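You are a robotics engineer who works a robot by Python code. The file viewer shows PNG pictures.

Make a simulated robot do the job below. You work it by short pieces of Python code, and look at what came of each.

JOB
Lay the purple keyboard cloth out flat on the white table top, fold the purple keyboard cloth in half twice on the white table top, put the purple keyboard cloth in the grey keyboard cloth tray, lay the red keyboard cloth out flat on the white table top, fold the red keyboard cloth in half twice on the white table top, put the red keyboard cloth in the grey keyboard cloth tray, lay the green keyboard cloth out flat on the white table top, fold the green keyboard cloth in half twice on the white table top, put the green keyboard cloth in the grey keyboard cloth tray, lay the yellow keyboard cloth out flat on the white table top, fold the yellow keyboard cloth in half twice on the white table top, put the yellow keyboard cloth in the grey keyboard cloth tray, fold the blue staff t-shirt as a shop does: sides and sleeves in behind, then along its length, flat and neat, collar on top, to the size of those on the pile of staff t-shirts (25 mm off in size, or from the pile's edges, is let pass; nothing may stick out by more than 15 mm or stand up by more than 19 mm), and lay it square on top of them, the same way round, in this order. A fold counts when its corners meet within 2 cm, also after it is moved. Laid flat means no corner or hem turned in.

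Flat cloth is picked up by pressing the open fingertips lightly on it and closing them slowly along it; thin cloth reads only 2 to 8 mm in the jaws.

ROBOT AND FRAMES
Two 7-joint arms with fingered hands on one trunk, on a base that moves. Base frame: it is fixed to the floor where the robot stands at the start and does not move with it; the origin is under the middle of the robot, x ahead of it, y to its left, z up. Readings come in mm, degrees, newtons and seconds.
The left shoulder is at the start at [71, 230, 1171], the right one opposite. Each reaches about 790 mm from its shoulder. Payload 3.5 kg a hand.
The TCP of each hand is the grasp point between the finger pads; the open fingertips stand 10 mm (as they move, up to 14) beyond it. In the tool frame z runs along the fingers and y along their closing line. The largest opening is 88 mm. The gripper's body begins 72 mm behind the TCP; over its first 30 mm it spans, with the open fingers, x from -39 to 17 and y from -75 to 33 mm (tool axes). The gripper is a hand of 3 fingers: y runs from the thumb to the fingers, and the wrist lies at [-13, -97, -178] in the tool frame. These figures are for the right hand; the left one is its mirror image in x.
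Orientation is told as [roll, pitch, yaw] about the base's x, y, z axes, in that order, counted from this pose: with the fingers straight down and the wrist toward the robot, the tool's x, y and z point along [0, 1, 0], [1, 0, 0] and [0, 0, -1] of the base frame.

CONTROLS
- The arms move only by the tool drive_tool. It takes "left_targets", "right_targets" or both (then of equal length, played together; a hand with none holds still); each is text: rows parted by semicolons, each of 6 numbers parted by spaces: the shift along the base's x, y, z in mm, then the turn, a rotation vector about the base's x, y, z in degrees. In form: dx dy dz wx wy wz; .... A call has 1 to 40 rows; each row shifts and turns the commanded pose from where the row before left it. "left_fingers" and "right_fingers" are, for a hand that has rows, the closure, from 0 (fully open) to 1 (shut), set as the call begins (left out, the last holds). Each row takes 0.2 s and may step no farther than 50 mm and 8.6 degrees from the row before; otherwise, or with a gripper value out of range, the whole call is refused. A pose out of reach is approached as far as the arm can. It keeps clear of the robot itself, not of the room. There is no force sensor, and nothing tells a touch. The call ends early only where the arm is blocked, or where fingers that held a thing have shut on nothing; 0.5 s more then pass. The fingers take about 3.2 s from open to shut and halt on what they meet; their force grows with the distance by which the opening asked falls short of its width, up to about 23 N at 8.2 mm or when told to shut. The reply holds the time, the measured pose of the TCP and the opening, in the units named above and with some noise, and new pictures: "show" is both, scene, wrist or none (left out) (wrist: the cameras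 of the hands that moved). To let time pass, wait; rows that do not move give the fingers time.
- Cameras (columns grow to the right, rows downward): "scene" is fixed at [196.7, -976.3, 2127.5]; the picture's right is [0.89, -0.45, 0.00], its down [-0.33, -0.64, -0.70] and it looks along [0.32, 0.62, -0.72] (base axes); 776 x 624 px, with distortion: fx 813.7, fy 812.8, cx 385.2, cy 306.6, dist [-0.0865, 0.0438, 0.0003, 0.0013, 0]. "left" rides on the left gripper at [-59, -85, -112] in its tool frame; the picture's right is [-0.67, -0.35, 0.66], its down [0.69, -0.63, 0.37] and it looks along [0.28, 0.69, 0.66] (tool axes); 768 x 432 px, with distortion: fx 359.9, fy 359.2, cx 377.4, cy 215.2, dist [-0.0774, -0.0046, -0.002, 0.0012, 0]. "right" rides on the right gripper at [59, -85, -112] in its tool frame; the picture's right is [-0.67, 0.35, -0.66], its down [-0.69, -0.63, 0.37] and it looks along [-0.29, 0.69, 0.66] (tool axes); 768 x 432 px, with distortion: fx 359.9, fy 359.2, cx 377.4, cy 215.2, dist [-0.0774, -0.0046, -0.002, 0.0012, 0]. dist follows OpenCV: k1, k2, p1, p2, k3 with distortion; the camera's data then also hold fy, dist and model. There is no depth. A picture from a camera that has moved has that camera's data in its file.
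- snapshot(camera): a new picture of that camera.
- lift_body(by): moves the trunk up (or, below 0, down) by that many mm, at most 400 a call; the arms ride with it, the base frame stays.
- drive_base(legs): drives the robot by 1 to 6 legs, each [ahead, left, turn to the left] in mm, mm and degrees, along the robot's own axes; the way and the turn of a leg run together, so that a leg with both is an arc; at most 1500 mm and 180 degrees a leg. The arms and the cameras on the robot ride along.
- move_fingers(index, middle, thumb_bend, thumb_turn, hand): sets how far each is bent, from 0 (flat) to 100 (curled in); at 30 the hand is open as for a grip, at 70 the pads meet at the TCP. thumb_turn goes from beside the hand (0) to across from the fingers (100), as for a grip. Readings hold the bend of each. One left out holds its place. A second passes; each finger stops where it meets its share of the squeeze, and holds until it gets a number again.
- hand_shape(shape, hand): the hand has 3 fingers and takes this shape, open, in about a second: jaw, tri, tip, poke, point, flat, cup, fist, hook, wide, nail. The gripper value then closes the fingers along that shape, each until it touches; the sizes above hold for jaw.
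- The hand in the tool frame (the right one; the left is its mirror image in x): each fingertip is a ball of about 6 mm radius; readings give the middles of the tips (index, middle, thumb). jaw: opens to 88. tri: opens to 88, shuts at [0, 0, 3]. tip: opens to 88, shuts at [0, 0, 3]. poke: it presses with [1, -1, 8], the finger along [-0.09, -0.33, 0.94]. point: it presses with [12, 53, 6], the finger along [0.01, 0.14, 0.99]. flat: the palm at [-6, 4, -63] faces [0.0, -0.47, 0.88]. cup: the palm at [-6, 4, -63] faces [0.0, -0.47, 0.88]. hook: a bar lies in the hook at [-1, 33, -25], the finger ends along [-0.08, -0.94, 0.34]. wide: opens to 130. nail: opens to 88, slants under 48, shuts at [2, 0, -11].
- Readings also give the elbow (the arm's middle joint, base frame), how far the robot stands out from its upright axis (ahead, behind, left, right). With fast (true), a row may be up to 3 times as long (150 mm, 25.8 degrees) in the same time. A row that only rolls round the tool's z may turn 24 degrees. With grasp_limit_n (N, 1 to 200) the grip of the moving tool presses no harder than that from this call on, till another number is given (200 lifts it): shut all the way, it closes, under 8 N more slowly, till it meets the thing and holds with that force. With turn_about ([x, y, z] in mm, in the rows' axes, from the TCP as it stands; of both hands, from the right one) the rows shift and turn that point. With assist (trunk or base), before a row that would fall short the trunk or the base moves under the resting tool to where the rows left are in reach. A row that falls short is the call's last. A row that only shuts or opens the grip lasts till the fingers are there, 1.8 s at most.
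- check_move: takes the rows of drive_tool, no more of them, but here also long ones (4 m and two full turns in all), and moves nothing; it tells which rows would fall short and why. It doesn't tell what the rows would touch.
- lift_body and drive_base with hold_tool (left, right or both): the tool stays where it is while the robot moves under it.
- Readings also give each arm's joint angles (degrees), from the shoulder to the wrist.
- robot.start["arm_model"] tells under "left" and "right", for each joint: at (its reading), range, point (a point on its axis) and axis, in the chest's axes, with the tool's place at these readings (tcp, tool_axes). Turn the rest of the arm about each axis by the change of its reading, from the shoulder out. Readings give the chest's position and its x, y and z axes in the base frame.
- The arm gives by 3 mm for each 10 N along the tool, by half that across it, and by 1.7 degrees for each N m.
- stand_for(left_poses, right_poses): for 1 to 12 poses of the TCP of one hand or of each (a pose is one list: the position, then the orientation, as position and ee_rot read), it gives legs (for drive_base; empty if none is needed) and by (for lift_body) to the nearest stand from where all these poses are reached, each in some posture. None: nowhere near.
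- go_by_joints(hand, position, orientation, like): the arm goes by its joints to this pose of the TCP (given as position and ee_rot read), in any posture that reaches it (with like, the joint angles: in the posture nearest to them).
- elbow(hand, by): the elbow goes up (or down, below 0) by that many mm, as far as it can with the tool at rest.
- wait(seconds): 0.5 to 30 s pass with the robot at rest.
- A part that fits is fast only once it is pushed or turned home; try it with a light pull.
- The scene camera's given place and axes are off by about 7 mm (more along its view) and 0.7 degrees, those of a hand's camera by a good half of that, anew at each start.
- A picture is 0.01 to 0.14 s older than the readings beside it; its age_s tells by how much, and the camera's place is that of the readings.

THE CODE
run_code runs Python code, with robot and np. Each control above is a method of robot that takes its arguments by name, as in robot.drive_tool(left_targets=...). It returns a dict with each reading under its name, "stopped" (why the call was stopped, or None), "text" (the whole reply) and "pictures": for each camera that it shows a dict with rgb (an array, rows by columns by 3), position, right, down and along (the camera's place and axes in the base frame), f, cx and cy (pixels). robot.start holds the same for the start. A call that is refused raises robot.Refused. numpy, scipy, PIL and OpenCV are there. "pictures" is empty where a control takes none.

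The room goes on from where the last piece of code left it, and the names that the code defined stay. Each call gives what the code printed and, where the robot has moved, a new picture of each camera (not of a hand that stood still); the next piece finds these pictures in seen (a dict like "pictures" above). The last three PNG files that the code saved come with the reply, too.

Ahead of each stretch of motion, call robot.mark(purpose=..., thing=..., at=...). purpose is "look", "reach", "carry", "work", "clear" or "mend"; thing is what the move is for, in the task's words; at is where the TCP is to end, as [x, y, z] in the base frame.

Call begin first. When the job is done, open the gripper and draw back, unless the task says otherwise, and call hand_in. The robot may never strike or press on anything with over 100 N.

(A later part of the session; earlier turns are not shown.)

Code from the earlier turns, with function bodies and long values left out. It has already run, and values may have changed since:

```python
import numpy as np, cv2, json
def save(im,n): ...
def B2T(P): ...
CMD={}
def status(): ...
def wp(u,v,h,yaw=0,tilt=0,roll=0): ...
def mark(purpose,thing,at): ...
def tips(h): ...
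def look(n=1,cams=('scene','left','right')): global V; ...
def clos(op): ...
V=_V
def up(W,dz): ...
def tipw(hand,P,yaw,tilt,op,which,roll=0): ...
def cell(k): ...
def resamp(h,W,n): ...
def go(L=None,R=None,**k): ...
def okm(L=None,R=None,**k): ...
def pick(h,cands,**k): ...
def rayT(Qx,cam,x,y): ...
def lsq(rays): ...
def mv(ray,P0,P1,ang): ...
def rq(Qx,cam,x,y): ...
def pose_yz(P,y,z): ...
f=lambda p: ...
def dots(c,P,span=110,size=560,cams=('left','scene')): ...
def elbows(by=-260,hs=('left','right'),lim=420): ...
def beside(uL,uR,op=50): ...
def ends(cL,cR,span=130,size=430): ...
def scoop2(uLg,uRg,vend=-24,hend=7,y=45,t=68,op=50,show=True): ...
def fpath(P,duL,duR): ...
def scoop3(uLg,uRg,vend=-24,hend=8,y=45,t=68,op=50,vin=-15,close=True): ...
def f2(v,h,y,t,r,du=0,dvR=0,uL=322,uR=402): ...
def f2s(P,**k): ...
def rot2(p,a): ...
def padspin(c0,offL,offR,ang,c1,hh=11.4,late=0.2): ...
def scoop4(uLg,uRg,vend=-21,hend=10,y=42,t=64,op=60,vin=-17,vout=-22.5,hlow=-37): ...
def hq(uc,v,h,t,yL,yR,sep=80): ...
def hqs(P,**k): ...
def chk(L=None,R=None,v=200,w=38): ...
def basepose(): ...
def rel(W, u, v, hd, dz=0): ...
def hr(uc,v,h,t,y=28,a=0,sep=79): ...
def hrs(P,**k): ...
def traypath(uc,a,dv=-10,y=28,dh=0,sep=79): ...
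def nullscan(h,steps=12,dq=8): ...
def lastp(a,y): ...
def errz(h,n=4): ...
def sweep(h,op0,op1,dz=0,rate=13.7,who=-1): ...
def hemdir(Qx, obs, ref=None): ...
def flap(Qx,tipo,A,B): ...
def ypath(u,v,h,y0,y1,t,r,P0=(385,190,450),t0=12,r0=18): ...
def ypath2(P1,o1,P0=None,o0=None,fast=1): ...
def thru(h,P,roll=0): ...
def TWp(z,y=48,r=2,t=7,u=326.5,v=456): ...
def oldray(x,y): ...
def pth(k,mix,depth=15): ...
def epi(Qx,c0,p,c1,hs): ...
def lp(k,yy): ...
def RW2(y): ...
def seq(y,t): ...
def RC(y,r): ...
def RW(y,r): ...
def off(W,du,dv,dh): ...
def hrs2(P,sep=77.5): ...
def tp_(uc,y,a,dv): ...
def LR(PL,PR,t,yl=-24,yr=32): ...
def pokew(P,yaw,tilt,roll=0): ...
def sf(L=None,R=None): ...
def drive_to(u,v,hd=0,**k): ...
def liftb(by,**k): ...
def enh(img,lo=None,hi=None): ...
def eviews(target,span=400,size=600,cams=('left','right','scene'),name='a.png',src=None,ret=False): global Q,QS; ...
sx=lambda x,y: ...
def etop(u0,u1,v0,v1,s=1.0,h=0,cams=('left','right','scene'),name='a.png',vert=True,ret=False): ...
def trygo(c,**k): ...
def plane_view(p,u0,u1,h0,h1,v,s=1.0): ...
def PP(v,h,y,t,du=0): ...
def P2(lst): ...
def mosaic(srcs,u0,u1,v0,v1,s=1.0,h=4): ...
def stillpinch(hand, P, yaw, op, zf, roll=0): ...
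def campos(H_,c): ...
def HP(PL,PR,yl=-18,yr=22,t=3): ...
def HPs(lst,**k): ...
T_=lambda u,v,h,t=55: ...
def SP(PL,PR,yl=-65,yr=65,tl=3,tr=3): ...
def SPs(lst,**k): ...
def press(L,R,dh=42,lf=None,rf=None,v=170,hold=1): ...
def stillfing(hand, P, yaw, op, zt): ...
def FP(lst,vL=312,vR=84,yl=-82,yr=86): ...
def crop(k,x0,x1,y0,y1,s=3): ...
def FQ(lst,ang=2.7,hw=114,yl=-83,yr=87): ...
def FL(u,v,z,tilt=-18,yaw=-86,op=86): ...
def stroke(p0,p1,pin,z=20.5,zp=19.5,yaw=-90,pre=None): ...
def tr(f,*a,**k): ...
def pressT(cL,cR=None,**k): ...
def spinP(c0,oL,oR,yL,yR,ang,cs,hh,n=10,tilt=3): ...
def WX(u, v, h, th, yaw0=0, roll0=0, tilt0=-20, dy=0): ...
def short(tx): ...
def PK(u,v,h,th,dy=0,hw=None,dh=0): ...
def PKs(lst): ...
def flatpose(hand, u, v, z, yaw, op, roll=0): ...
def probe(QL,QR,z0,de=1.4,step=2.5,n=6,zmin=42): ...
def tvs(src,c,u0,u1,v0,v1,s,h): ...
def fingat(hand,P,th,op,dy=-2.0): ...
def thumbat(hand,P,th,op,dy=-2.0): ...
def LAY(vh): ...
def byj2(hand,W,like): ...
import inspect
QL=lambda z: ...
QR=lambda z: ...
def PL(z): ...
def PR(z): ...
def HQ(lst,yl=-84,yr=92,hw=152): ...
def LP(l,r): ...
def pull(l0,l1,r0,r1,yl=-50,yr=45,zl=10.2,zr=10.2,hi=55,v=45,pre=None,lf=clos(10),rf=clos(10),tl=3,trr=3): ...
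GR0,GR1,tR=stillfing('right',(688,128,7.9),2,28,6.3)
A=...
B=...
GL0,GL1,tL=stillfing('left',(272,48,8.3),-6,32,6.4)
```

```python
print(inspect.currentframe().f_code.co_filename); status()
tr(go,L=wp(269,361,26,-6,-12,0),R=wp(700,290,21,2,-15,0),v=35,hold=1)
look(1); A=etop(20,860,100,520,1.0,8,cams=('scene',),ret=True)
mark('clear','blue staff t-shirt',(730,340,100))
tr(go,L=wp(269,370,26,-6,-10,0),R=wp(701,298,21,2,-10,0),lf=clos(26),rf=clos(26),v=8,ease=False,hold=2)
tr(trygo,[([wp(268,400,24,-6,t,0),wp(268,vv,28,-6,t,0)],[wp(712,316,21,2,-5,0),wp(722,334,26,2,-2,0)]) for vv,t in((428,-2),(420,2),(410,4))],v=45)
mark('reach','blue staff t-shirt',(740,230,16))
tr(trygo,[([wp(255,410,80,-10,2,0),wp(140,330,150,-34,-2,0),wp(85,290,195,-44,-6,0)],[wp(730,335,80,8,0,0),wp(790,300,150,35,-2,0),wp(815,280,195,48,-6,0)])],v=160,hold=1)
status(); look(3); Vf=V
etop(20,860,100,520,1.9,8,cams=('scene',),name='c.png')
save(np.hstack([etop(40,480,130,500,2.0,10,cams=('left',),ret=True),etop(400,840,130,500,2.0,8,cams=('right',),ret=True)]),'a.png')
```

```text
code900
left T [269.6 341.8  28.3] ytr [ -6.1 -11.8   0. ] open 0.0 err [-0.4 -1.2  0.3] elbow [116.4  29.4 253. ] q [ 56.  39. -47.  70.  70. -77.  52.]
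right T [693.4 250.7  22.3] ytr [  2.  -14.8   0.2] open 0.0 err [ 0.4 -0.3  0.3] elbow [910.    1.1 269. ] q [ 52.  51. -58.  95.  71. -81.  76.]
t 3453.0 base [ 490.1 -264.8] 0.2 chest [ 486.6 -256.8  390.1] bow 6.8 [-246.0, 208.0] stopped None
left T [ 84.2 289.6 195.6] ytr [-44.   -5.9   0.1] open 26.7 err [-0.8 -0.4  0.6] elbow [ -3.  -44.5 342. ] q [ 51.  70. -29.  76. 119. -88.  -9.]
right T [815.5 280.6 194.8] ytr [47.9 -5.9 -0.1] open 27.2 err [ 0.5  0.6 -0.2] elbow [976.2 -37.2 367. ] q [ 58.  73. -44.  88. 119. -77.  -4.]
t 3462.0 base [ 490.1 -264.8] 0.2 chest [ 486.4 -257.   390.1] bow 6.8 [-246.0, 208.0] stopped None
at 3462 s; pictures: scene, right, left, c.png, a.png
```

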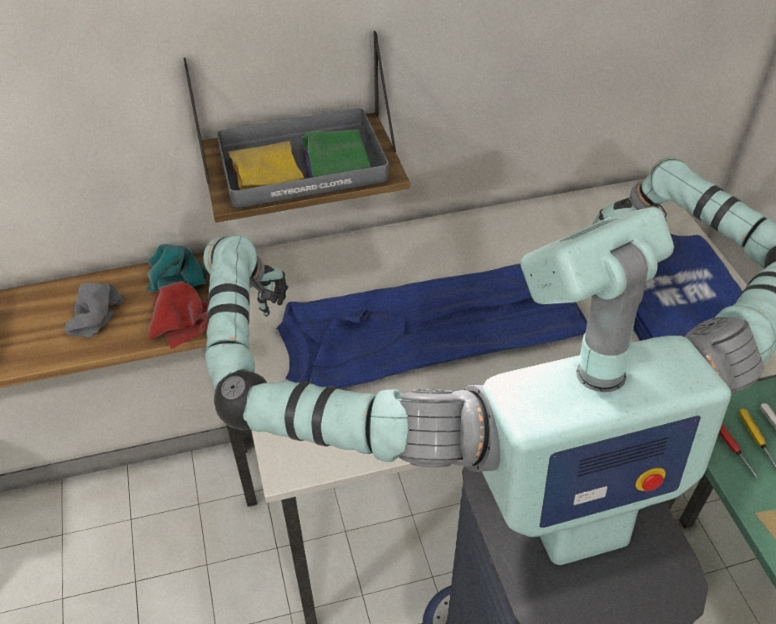

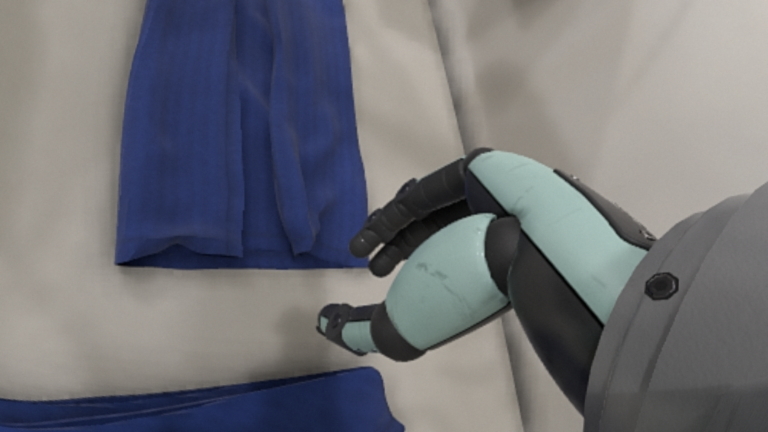

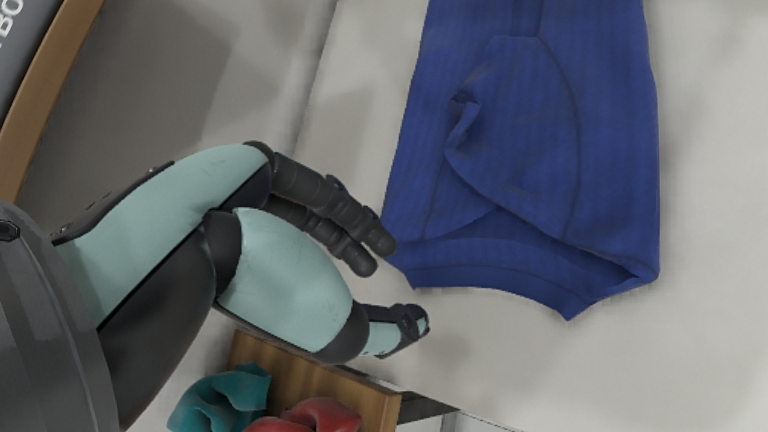

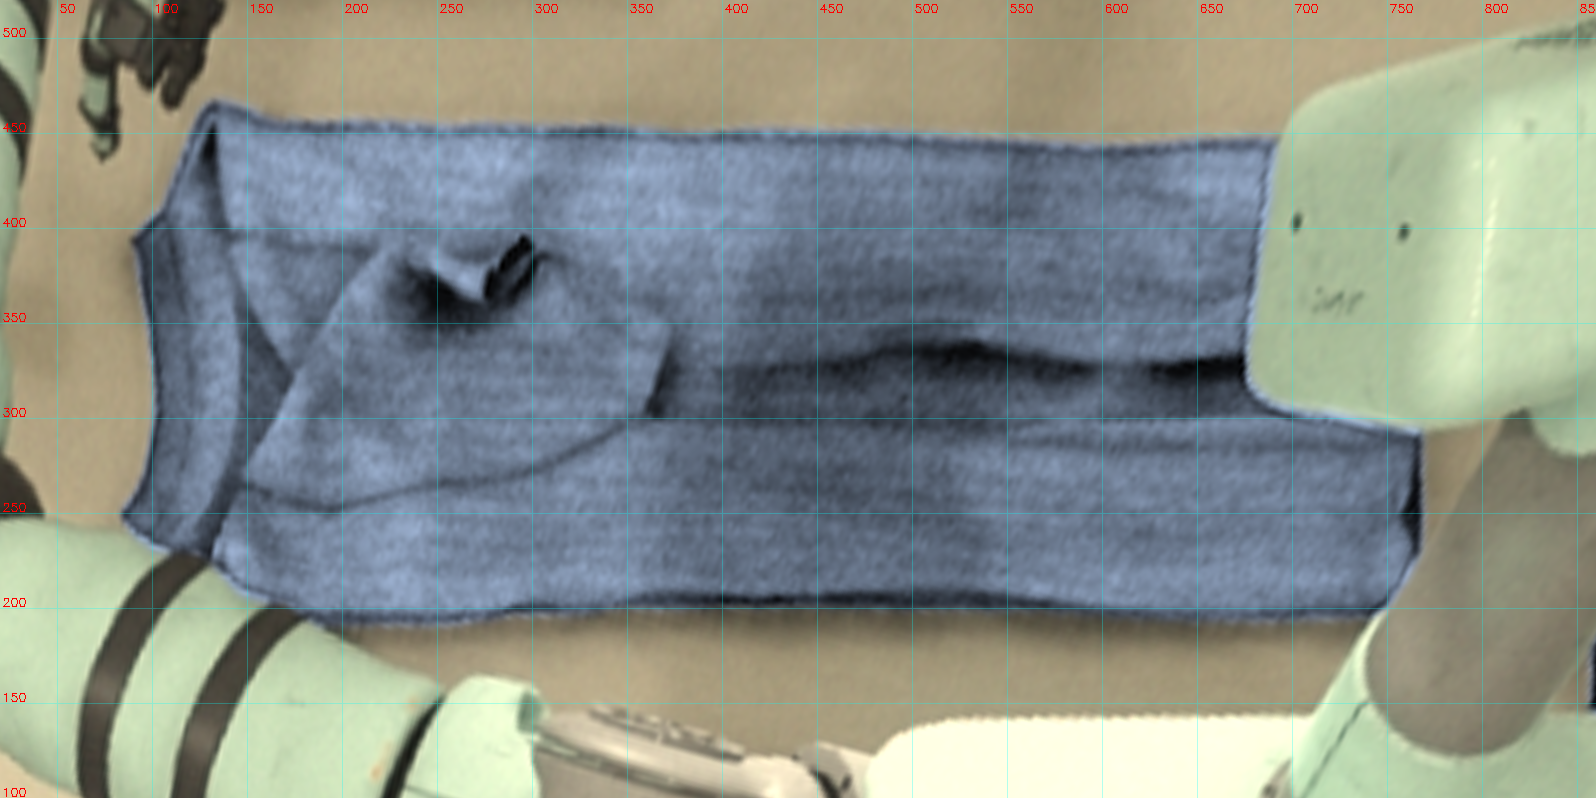

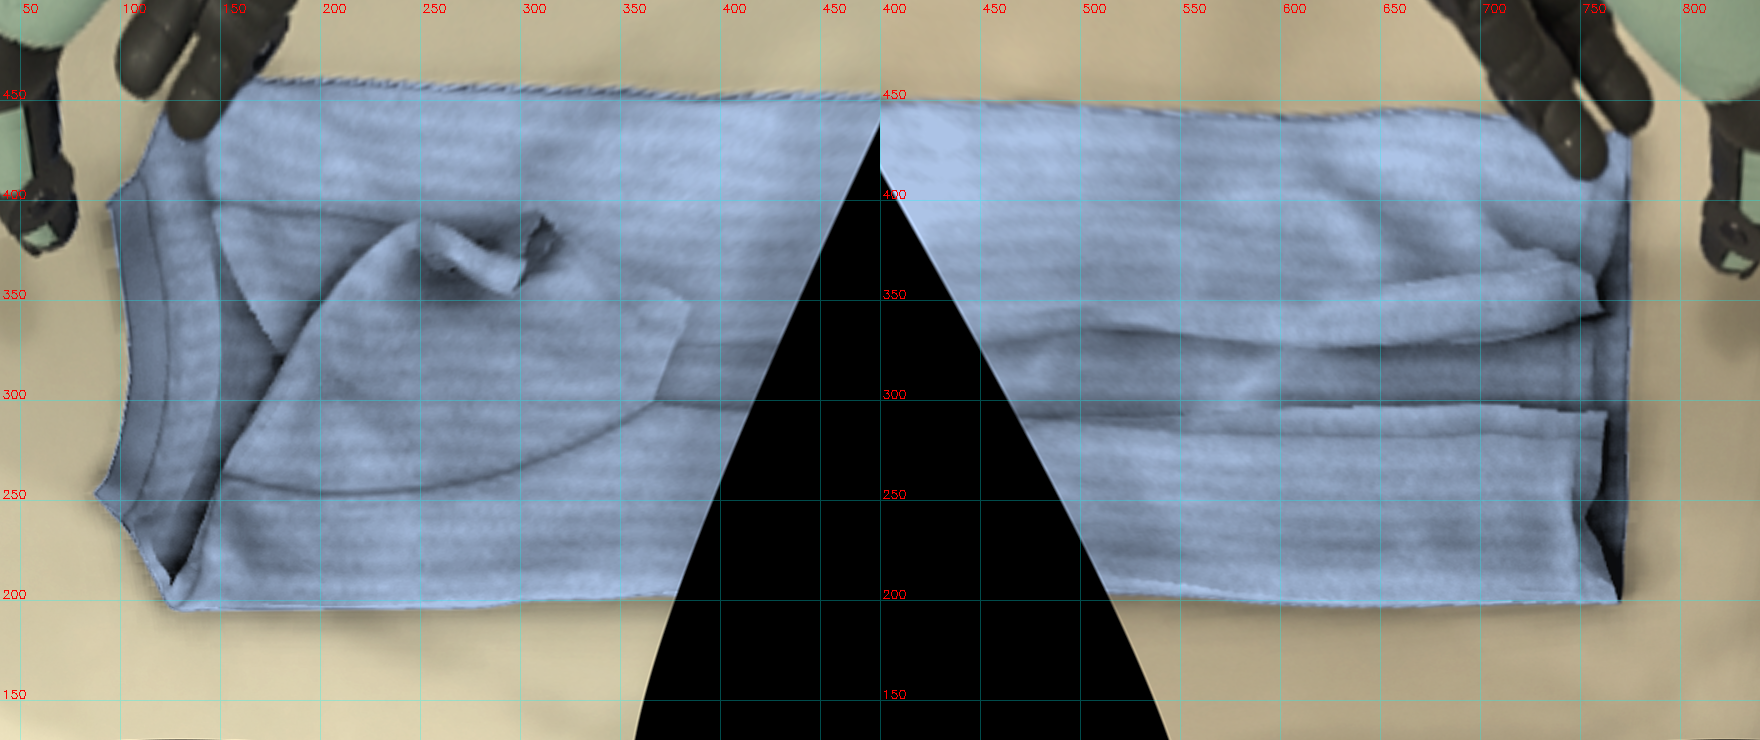

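```python
mark('work','blue staff t-shirt',(268,425,22))
B=lambda u,v,z,t=2: tipw('left',(u,v,z),-6,t,14,'fingers')
tr(trygo,[([wp(200,300,110,-20,0,0),B(283,330,45,-4),B(283,334,18,-4)],None)],lf=clos(14),v=[180,120,40],hold=1); print(tips('left')[:,2],errz('left'))
tr(trygo,[([B(280,375,18,-2),B(276,vv,18.5,t),B(276,vv+6,50,t)],None) for vv,t in((438,2),(430,6),(420,8))],v=[50,50,70])
tr(go,L=wp(210,260,110,-24,0,0),v=170); look(1); A=eviews((275,380,12),span=220,size=600,cams=('left',),ret=True)
mark('work','blue staff t-shirt',(660,98,12))
ok=pull((205,224),(205,95),(660,226),(660,105),yl=-32,yr=28,zl=12.4,zr=12.4,v=60)
mark('reach','blue staff t-shirt',(745,95,13))
tr(trygo,[([wp(150,130,130,-38,-2,0),wp(100,170,200,-46,-6,0)],[wp(740,120,130,40,-2,0),wp(815,165,200,50,-6,0)])],lf=clos(40),rf=clos(40),v=170,hold=1)
status(); look(3); Vf=V
save(A,'b.png')
save(np.hstack([etop(40,480,20,380,2.0,10,cams=('left',),ret=True),etop(400,840,20,380,2.0,8,cams=('right',),ret=True)]),'a.png')
```

```text
[18.8 19.1 22. ] [ 0.  -1.3  0.6]
press [11.8 11.8 11. ] [10.7 11.3 10.8] 1.7 1.3
end [-0.1 -1.3  1.7] [-0.  -0.   0.9]
left T [ 99.9 169.3 200.4] ytr [-45.9  -6.   -0.1] open 38.9 err [-0.1 -0.7  0.4] elbow [ -48.1 -151.   419. ] q [ 29.  96. -26. 107. 127. -65. -11.]
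right T [815.6 165.  200.1] ytr [50.1 -5.6  0.1] open 39.0 err [ 0.6 -0.   0.1] elbow [1015.3 -131.2  429. ] q [ 44.  96. -41. 115. 122. -60.  -5.]
t 3479.6 base [ 490.1 -264.8] 0.2 chest [ 486.3 -258.5  390.7] bow 6.7 [-246.0, 208.0] stopped None
at 3480 s; pictures: scene, right, left, b.png, a.png
```

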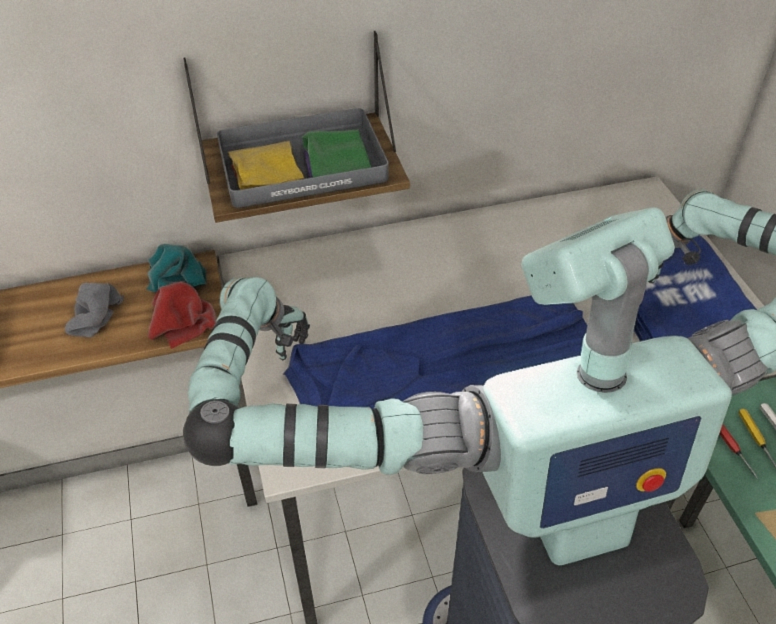

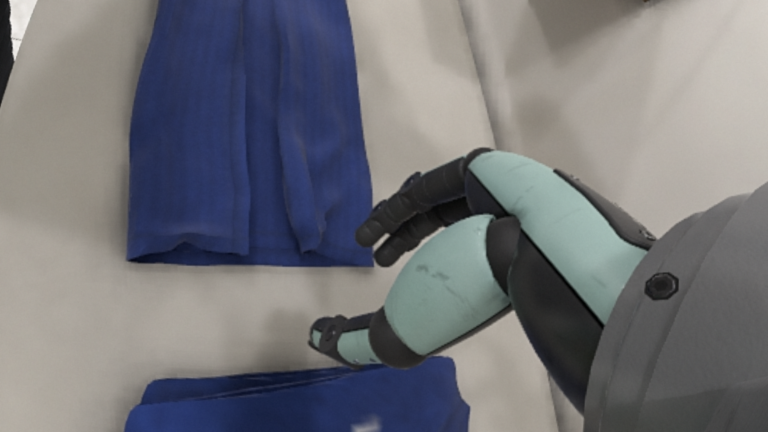

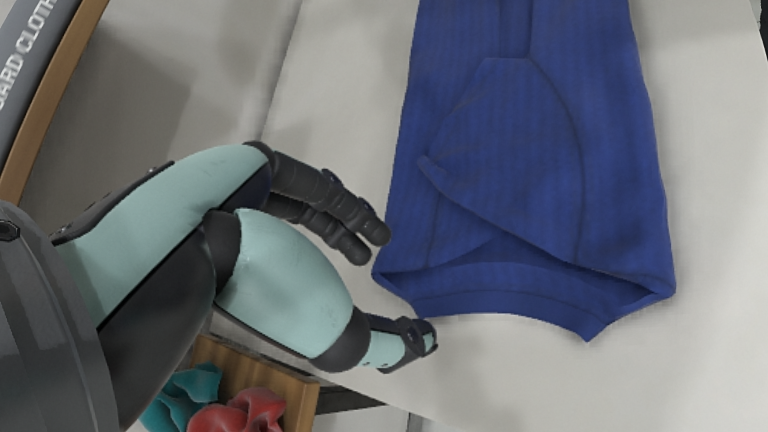

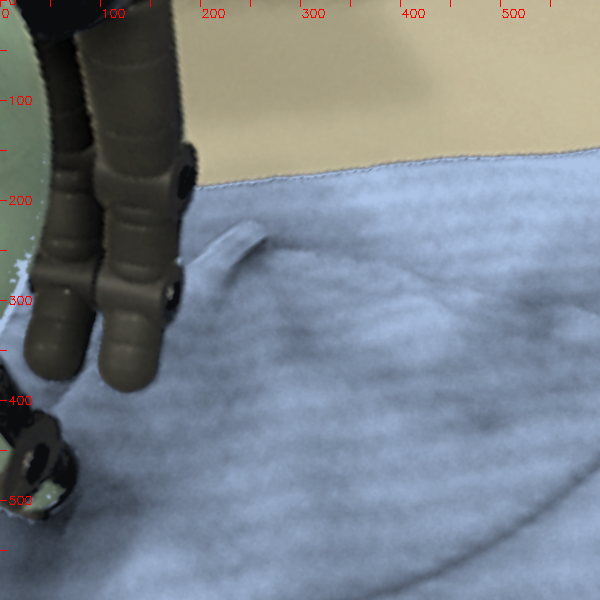

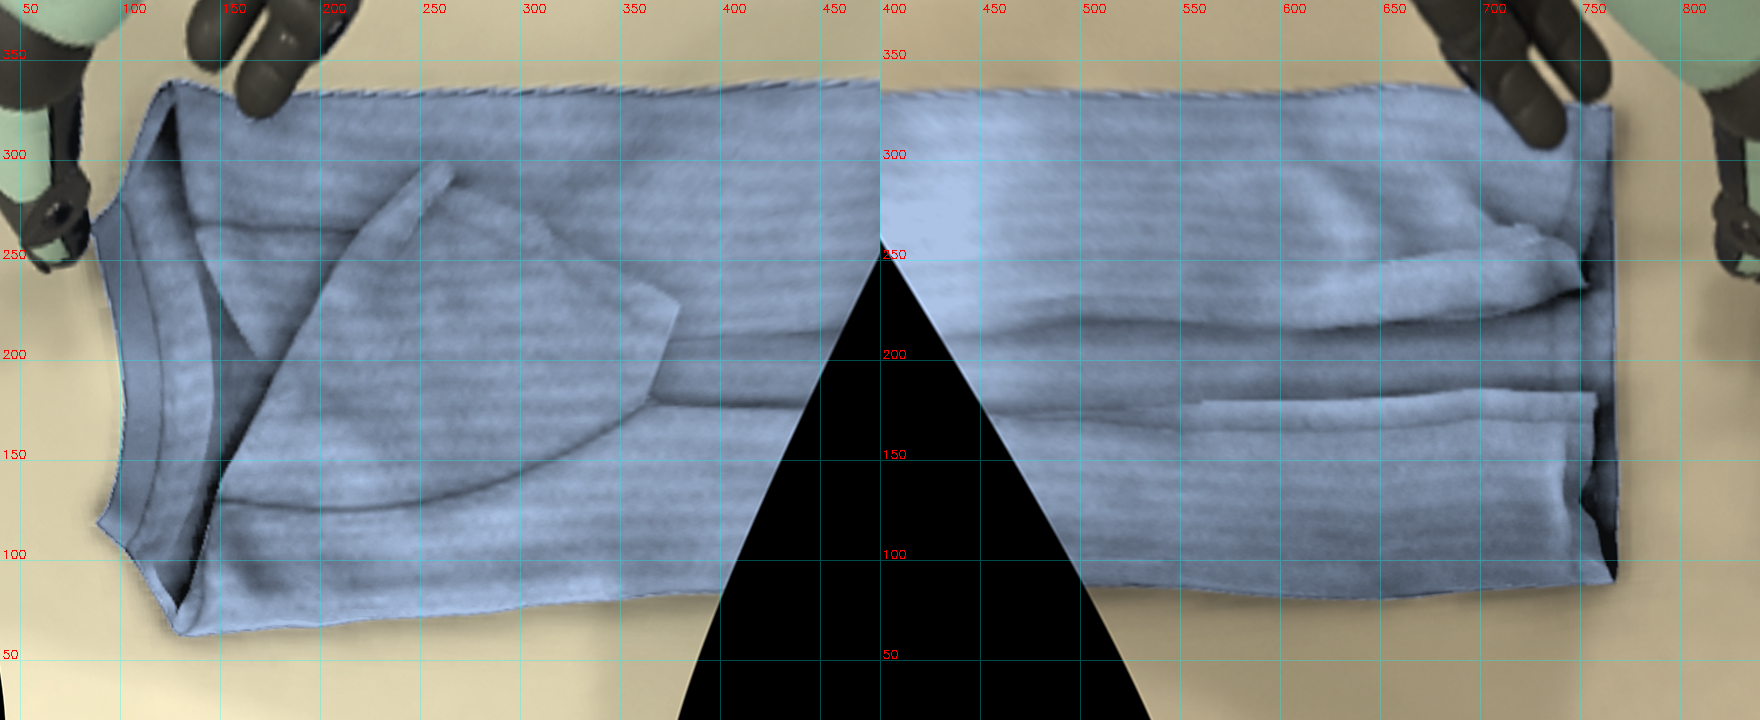

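```python
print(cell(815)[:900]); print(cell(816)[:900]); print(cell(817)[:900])
mark('reach','blue staff t-shirt',(745,114,13))
tr(trygo,[([wp(380,270,170,-60,0,0)],[wp(660,160,150,70,0,0)]),([wp(380,290,170,-50,0,0)],[wp(660,180,150,60,0,0)])],lf=clos(44),rf=clos(44),v=200,w=42)
drive_to(624,-231,0); liftb(-50); status()
GL0,GL1,tL=stillfing('left',(750,301,9.0),-86,44,9.6); GR0,GR1,tR=stillpinch('right',(749,114,9.0),87,44,9.6)
trygo([([wp(660,300,90,-78,0,0),off(GL0,-4,0,30),off(GL0,-1,0,9),GL0],[wp(750,135,85,82,0,0),off(GR0,-4,0,30),off(GR0,-1,0,9),GR0])],v=[170,110,60,25],hold=1)
print(tips('left'),tips('right'),errz('left'),errz('right'))
look(2); save(np.hstack([eviews((725,298,8),span=170,size=700,cams=('left',),ret=True),eviews((727,116,8),span=170,size=700,cams=('right',),ret=True)]),'a.png')
```

```text
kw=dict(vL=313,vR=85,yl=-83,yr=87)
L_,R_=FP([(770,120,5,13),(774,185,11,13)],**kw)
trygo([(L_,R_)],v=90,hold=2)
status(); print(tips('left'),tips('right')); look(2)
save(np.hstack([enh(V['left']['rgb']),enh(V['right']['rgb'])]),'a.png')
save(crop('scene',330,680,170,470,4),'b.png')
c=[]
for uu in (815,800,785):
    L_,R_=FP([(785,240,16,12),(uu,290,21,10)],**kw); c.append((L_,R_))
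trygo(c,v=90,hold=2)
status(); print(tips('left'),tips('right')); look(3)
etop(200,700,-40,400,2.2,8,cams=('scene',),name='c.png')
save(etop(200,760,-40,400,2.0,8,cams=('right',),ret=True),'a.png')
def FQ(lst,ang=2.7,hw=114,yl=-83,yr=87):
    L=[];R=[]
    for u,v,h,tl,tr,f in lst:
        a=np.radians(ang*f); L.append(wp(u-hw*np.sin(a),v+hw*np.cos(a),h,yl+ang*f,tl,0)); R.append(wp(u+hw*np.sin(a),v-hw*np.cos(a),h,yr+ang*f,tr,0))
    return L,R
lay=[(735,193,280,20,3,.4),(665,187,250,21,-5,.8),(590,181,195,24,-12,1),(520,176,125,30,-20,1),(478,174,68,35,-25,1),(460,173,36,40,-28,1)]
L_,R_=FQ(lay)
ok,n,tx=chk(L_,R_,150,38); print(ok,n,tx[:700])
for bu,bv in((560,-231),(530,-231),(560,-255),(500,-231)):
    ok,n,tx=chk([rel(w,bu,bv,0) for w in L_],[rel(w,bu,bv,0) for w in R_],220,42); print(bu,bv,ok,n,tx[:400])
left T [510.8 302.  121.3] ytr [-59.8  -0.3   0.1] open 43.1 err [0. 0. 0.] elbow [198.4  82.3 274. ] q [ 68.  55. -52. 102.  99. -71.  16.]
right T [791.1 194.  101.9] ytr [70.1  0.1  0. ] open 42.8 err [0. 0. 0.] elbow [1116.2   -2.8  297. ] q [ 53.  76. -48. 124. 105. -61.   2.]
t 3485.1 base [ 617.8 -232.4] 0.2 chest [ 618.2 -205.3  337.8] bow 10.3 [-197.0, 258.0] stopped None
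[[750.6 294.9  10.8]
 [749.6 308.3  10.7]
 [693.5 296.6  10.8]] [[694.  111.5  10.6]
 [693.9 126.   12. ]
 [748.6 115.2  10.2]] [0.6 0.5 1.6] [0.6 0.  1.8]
at 3488 s; pictures: scene, right, left, a.png
```

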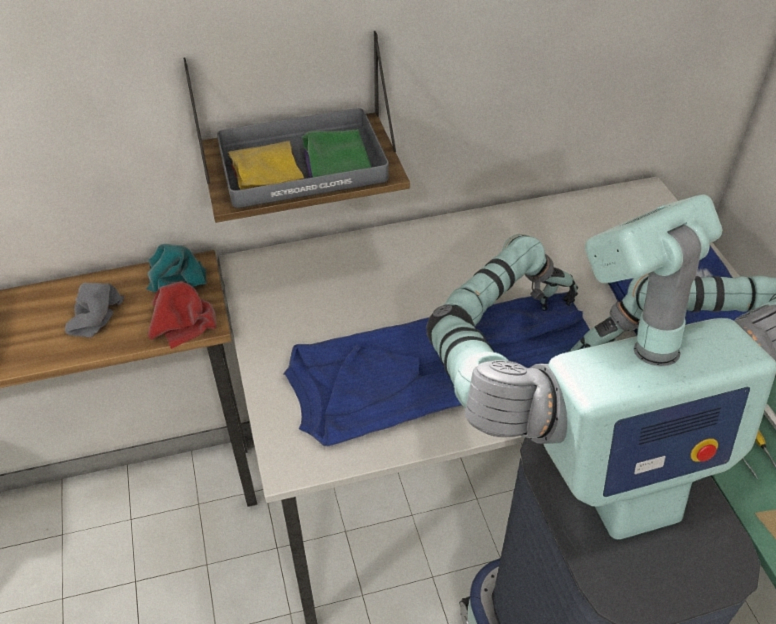

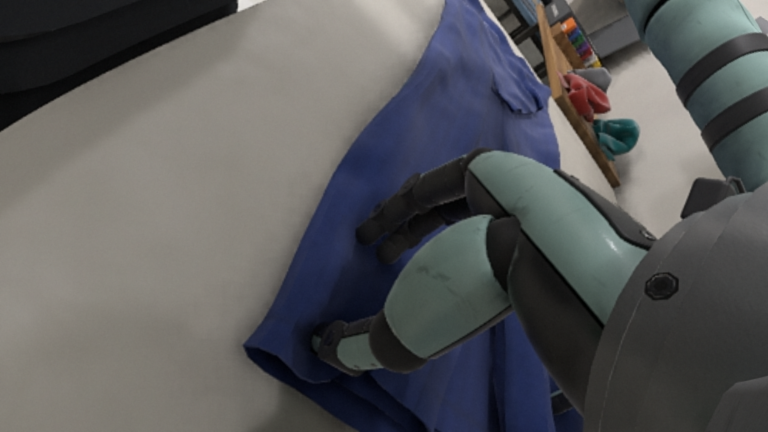

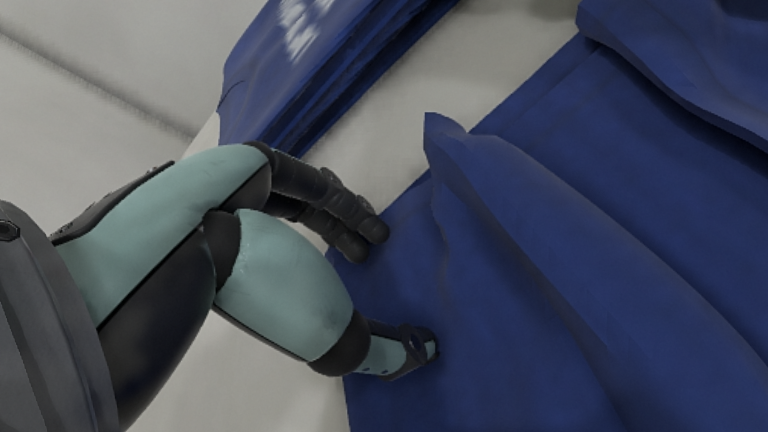

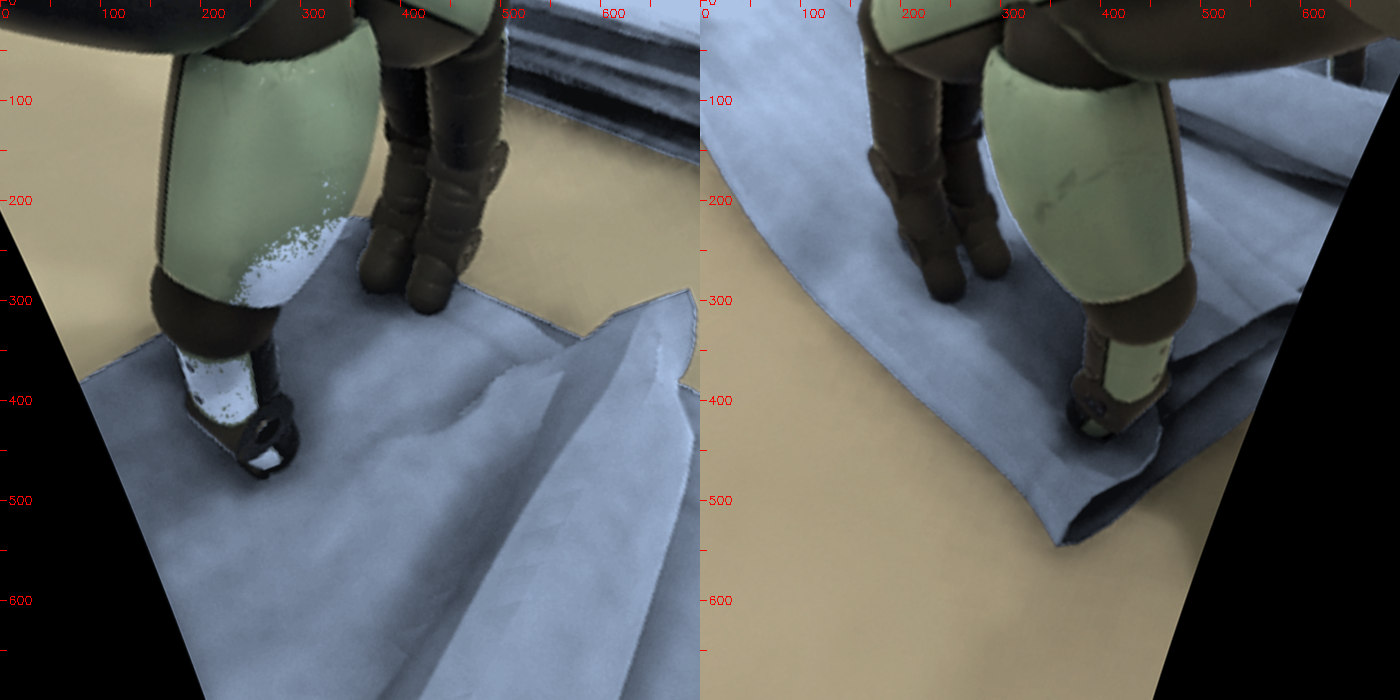

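```python
tr(go,L=off(GL1,-3,0,0),R=off(GR1,-3,0,0),lf=1.0,rf=1.0,v=12.5,ease=False,hold=4)
print(tips('left'),tips('right'))
mark('work','blue staff t-shirt',(460,110,36))
pl=B2T(CMD['left'][0]); pr=B2T(CMD['right'][0]); print(pl,pr)
def FQ2(lst,hw=(pl[1]-pr[1])/2,yl=-86,yr=87):
    L=[];R=[]
    for u,v,h,tl,tr_,a in lst:
        r=np.radians(a); L.append(wp(u-hw*np.sin(r),v+hw*np.cos(r),h,yl+a,tl,0)); R.append(wp(u+hw*np.sin(r),v-hw*np.cos(r),h,yr+a,tr_,0))
    return L,R
vc=(pl[1]+pr[1])/2
trygo([FQ2([(742,vc,65,0,6,0),(748,vc,120,5,12,0)])],v=[50,80],hold=1)
status(); print(tips('left'),tips('right')); look(2)
save(np.hstack([eviews((735,280,75),span=260,size=700,cams=('left',),ret=True),eviews((735,130,75),span=260,size=700,cams=('right',),ret=True)]),'a.png')
save(crop('scene',430,680,200,420,4),'b.png')
```

```text
[[741.8 294.1  10.1]
 [740.5 308.5  11.7]
 [725.3 298.7  10.8]] [[739.  109.4  10.4]
 [736.6 124.3   9.9]
 [749.6 114.7  11.1]]
[740.8 298.6  11.7] [739.6 114.3  11.6]
left T [748.5 299.3 119.2] ytr [-85.7   5.   -0.3] open 0.0 err [ 0.5  0.7 -0.8] elbow [398.7 140.5 255. ] q [ 81.  16. -54.  69. 104. -72.  -8.]
right T [748.8 115.2 118.3] ytr [87.1 11.7  0.2] open 0.0 err [ 0.8  0.8 -1.7] elbow [1127.1  -26.1  291. ] q [ 45.  78. -44. 135. 114. -51. -18.]
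t 3494.7 base [ 617.8 -232.5] 0.2 chest [ 619.2 -204.6  337.8] bow 10.3 [-197.0, 258.0] stopped None
[[748.6 293.8 116.1]
 [748.4 308.5 116.5]
 [733.7 299.5 115.6]] [[747.2 109.7 115.7]
 [743.6 123.5 114.1]
 [757.7 115.  114.7]]
at 3495 s; pictures: scene, right, left, a.png, b.png
```

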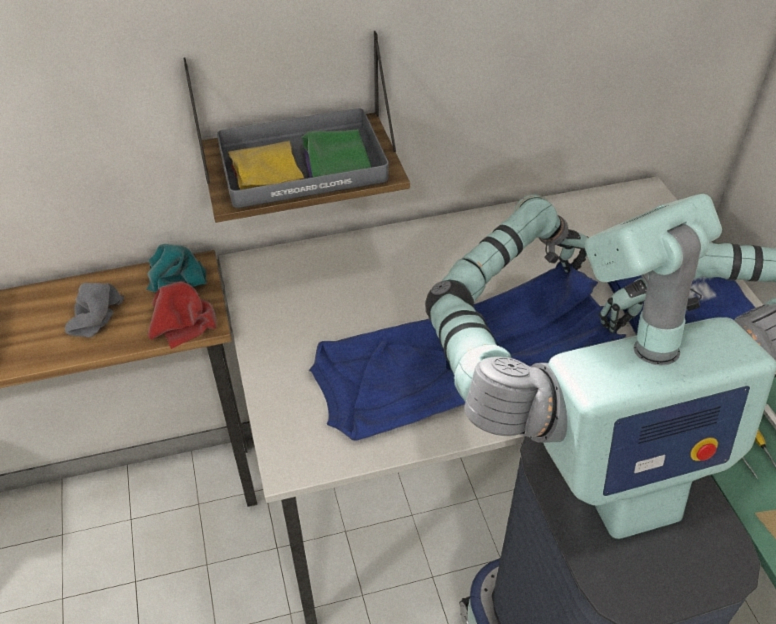

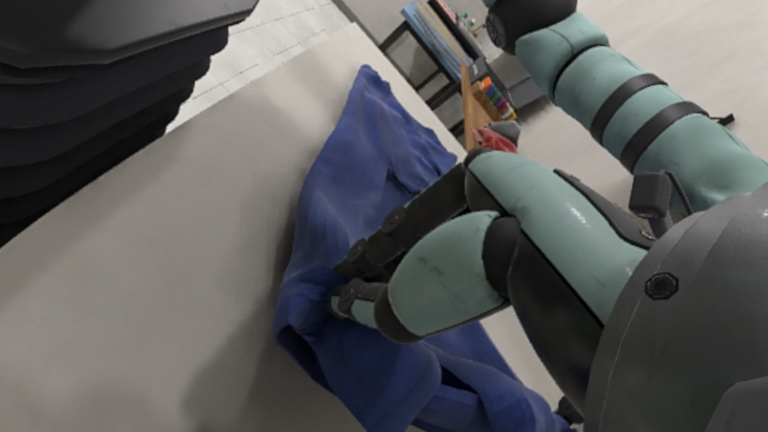

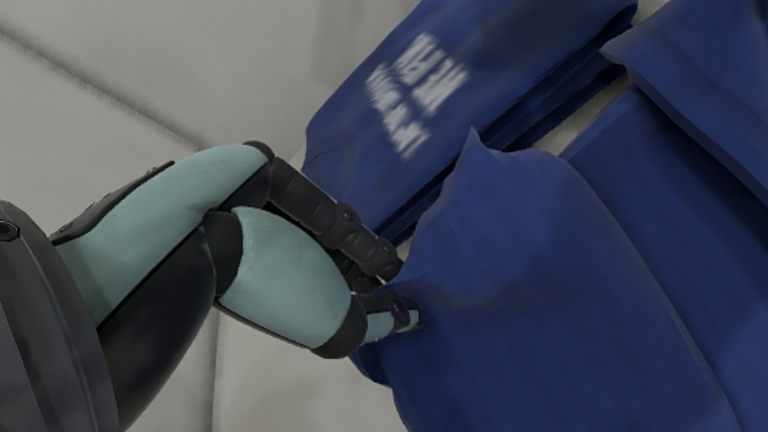

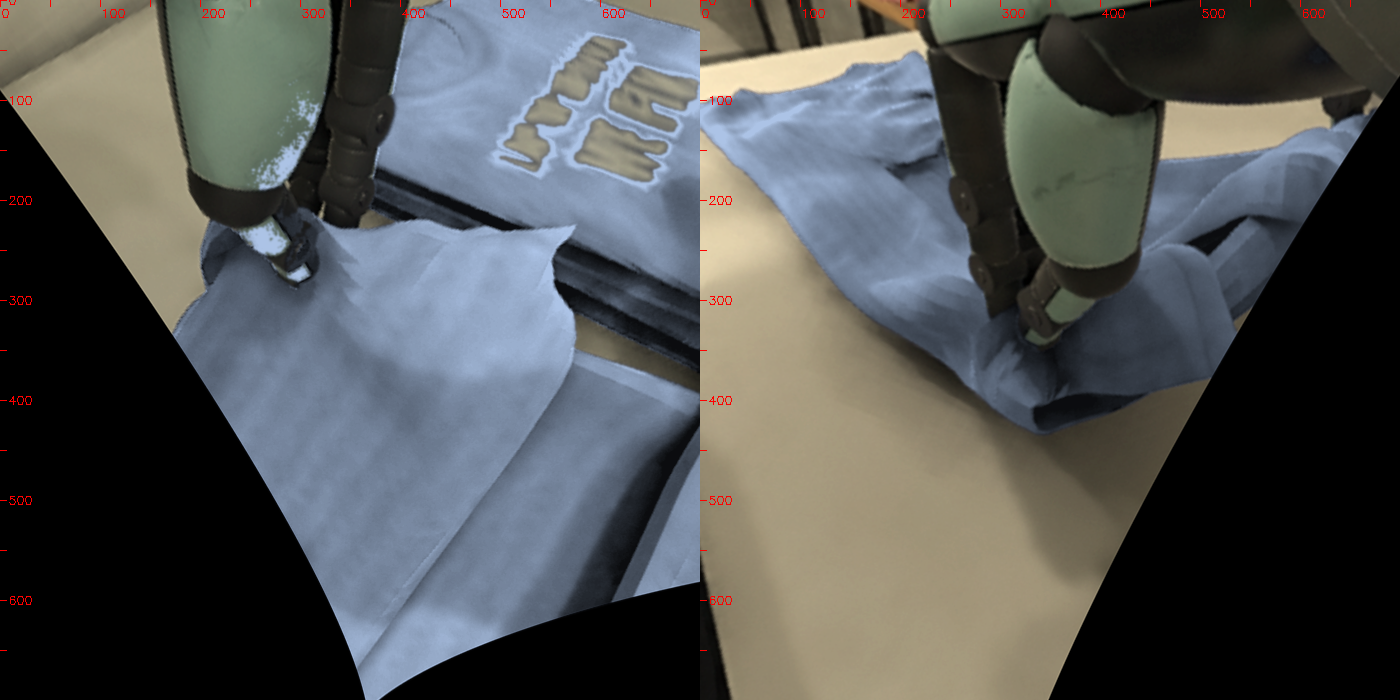

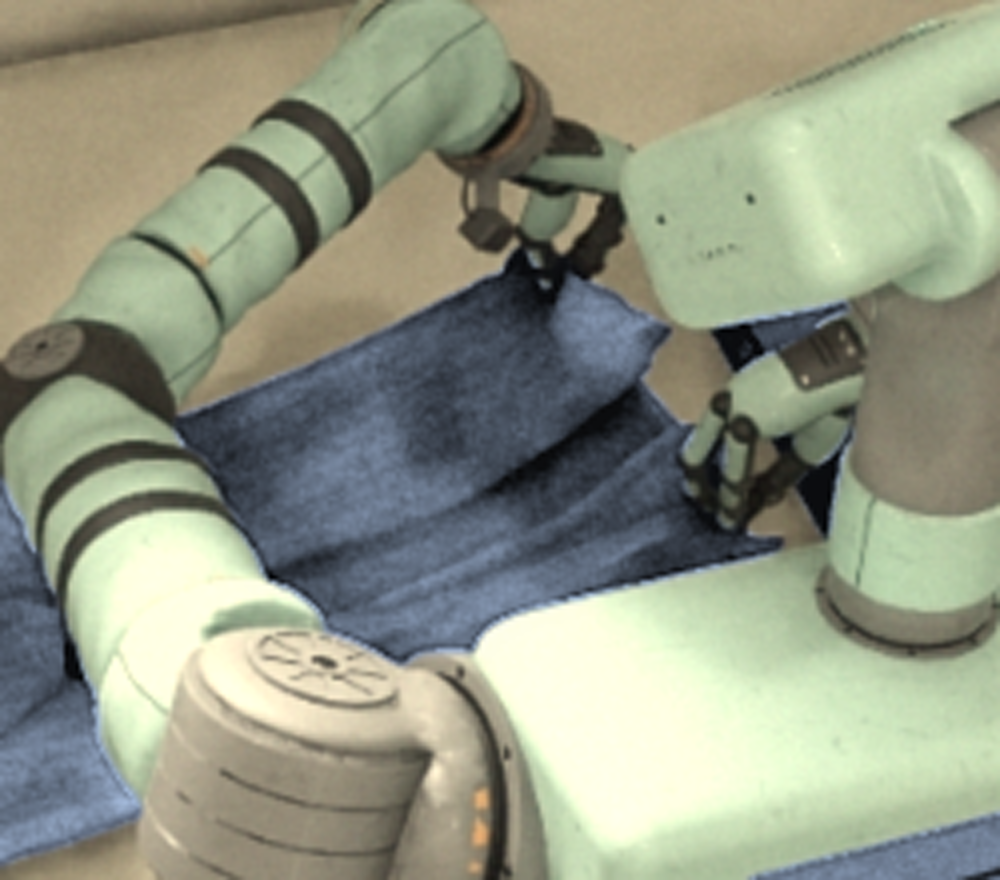

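```python
trygo([FQ2([(765,vc,200,12,12,0),(uu,vc,280,20,10,0)]) for uu in(805,790,775)],v=90,hold=2)
status(); print(tips('left'),tips('right')); look(3)
save(np.hstack([etop(250,700,0,400,2.0,8,cams=(c,),ret=True) for c in('scene','right')]),'a.png')
save(crop('scene',380,700,170,450,4),'b.png')
```

```text
left T [805.5 299.2 279.1] ytr [-85.7  20.1  -0.3] open 0.0 err [ 0.5  0.6 -0.9] elbow [425.3 150.1 314. ] q [ 92.  14. -43.  66. 110. -70.  -5.]
right T [805.4 115.1 278.1] ytr [87.  10.1  0.2] open 0.0 err [ 0.4  0.8 -1.9] elbow [1141.1  -73.2  399. ] q [ 54.  98. -25. 131. 156. -68. -22.]
t 3497.6 base [ 617.8 -232.5] 0.2 chest [ 619.6 -204.6  337.7] bow 10.3 [-197.0, 258.0] stopped None
[[806.5 293.7 276. ]
 [806.1 308.4 276.6]
 [792.2 299.4 271.8]] [[803.8 109.7 275.5]
 [800.4 123.5 273.8]
 [814.4 114.9 274.8]]
at 3499 s; pictures: scene, right, left, a.png, b.png
```

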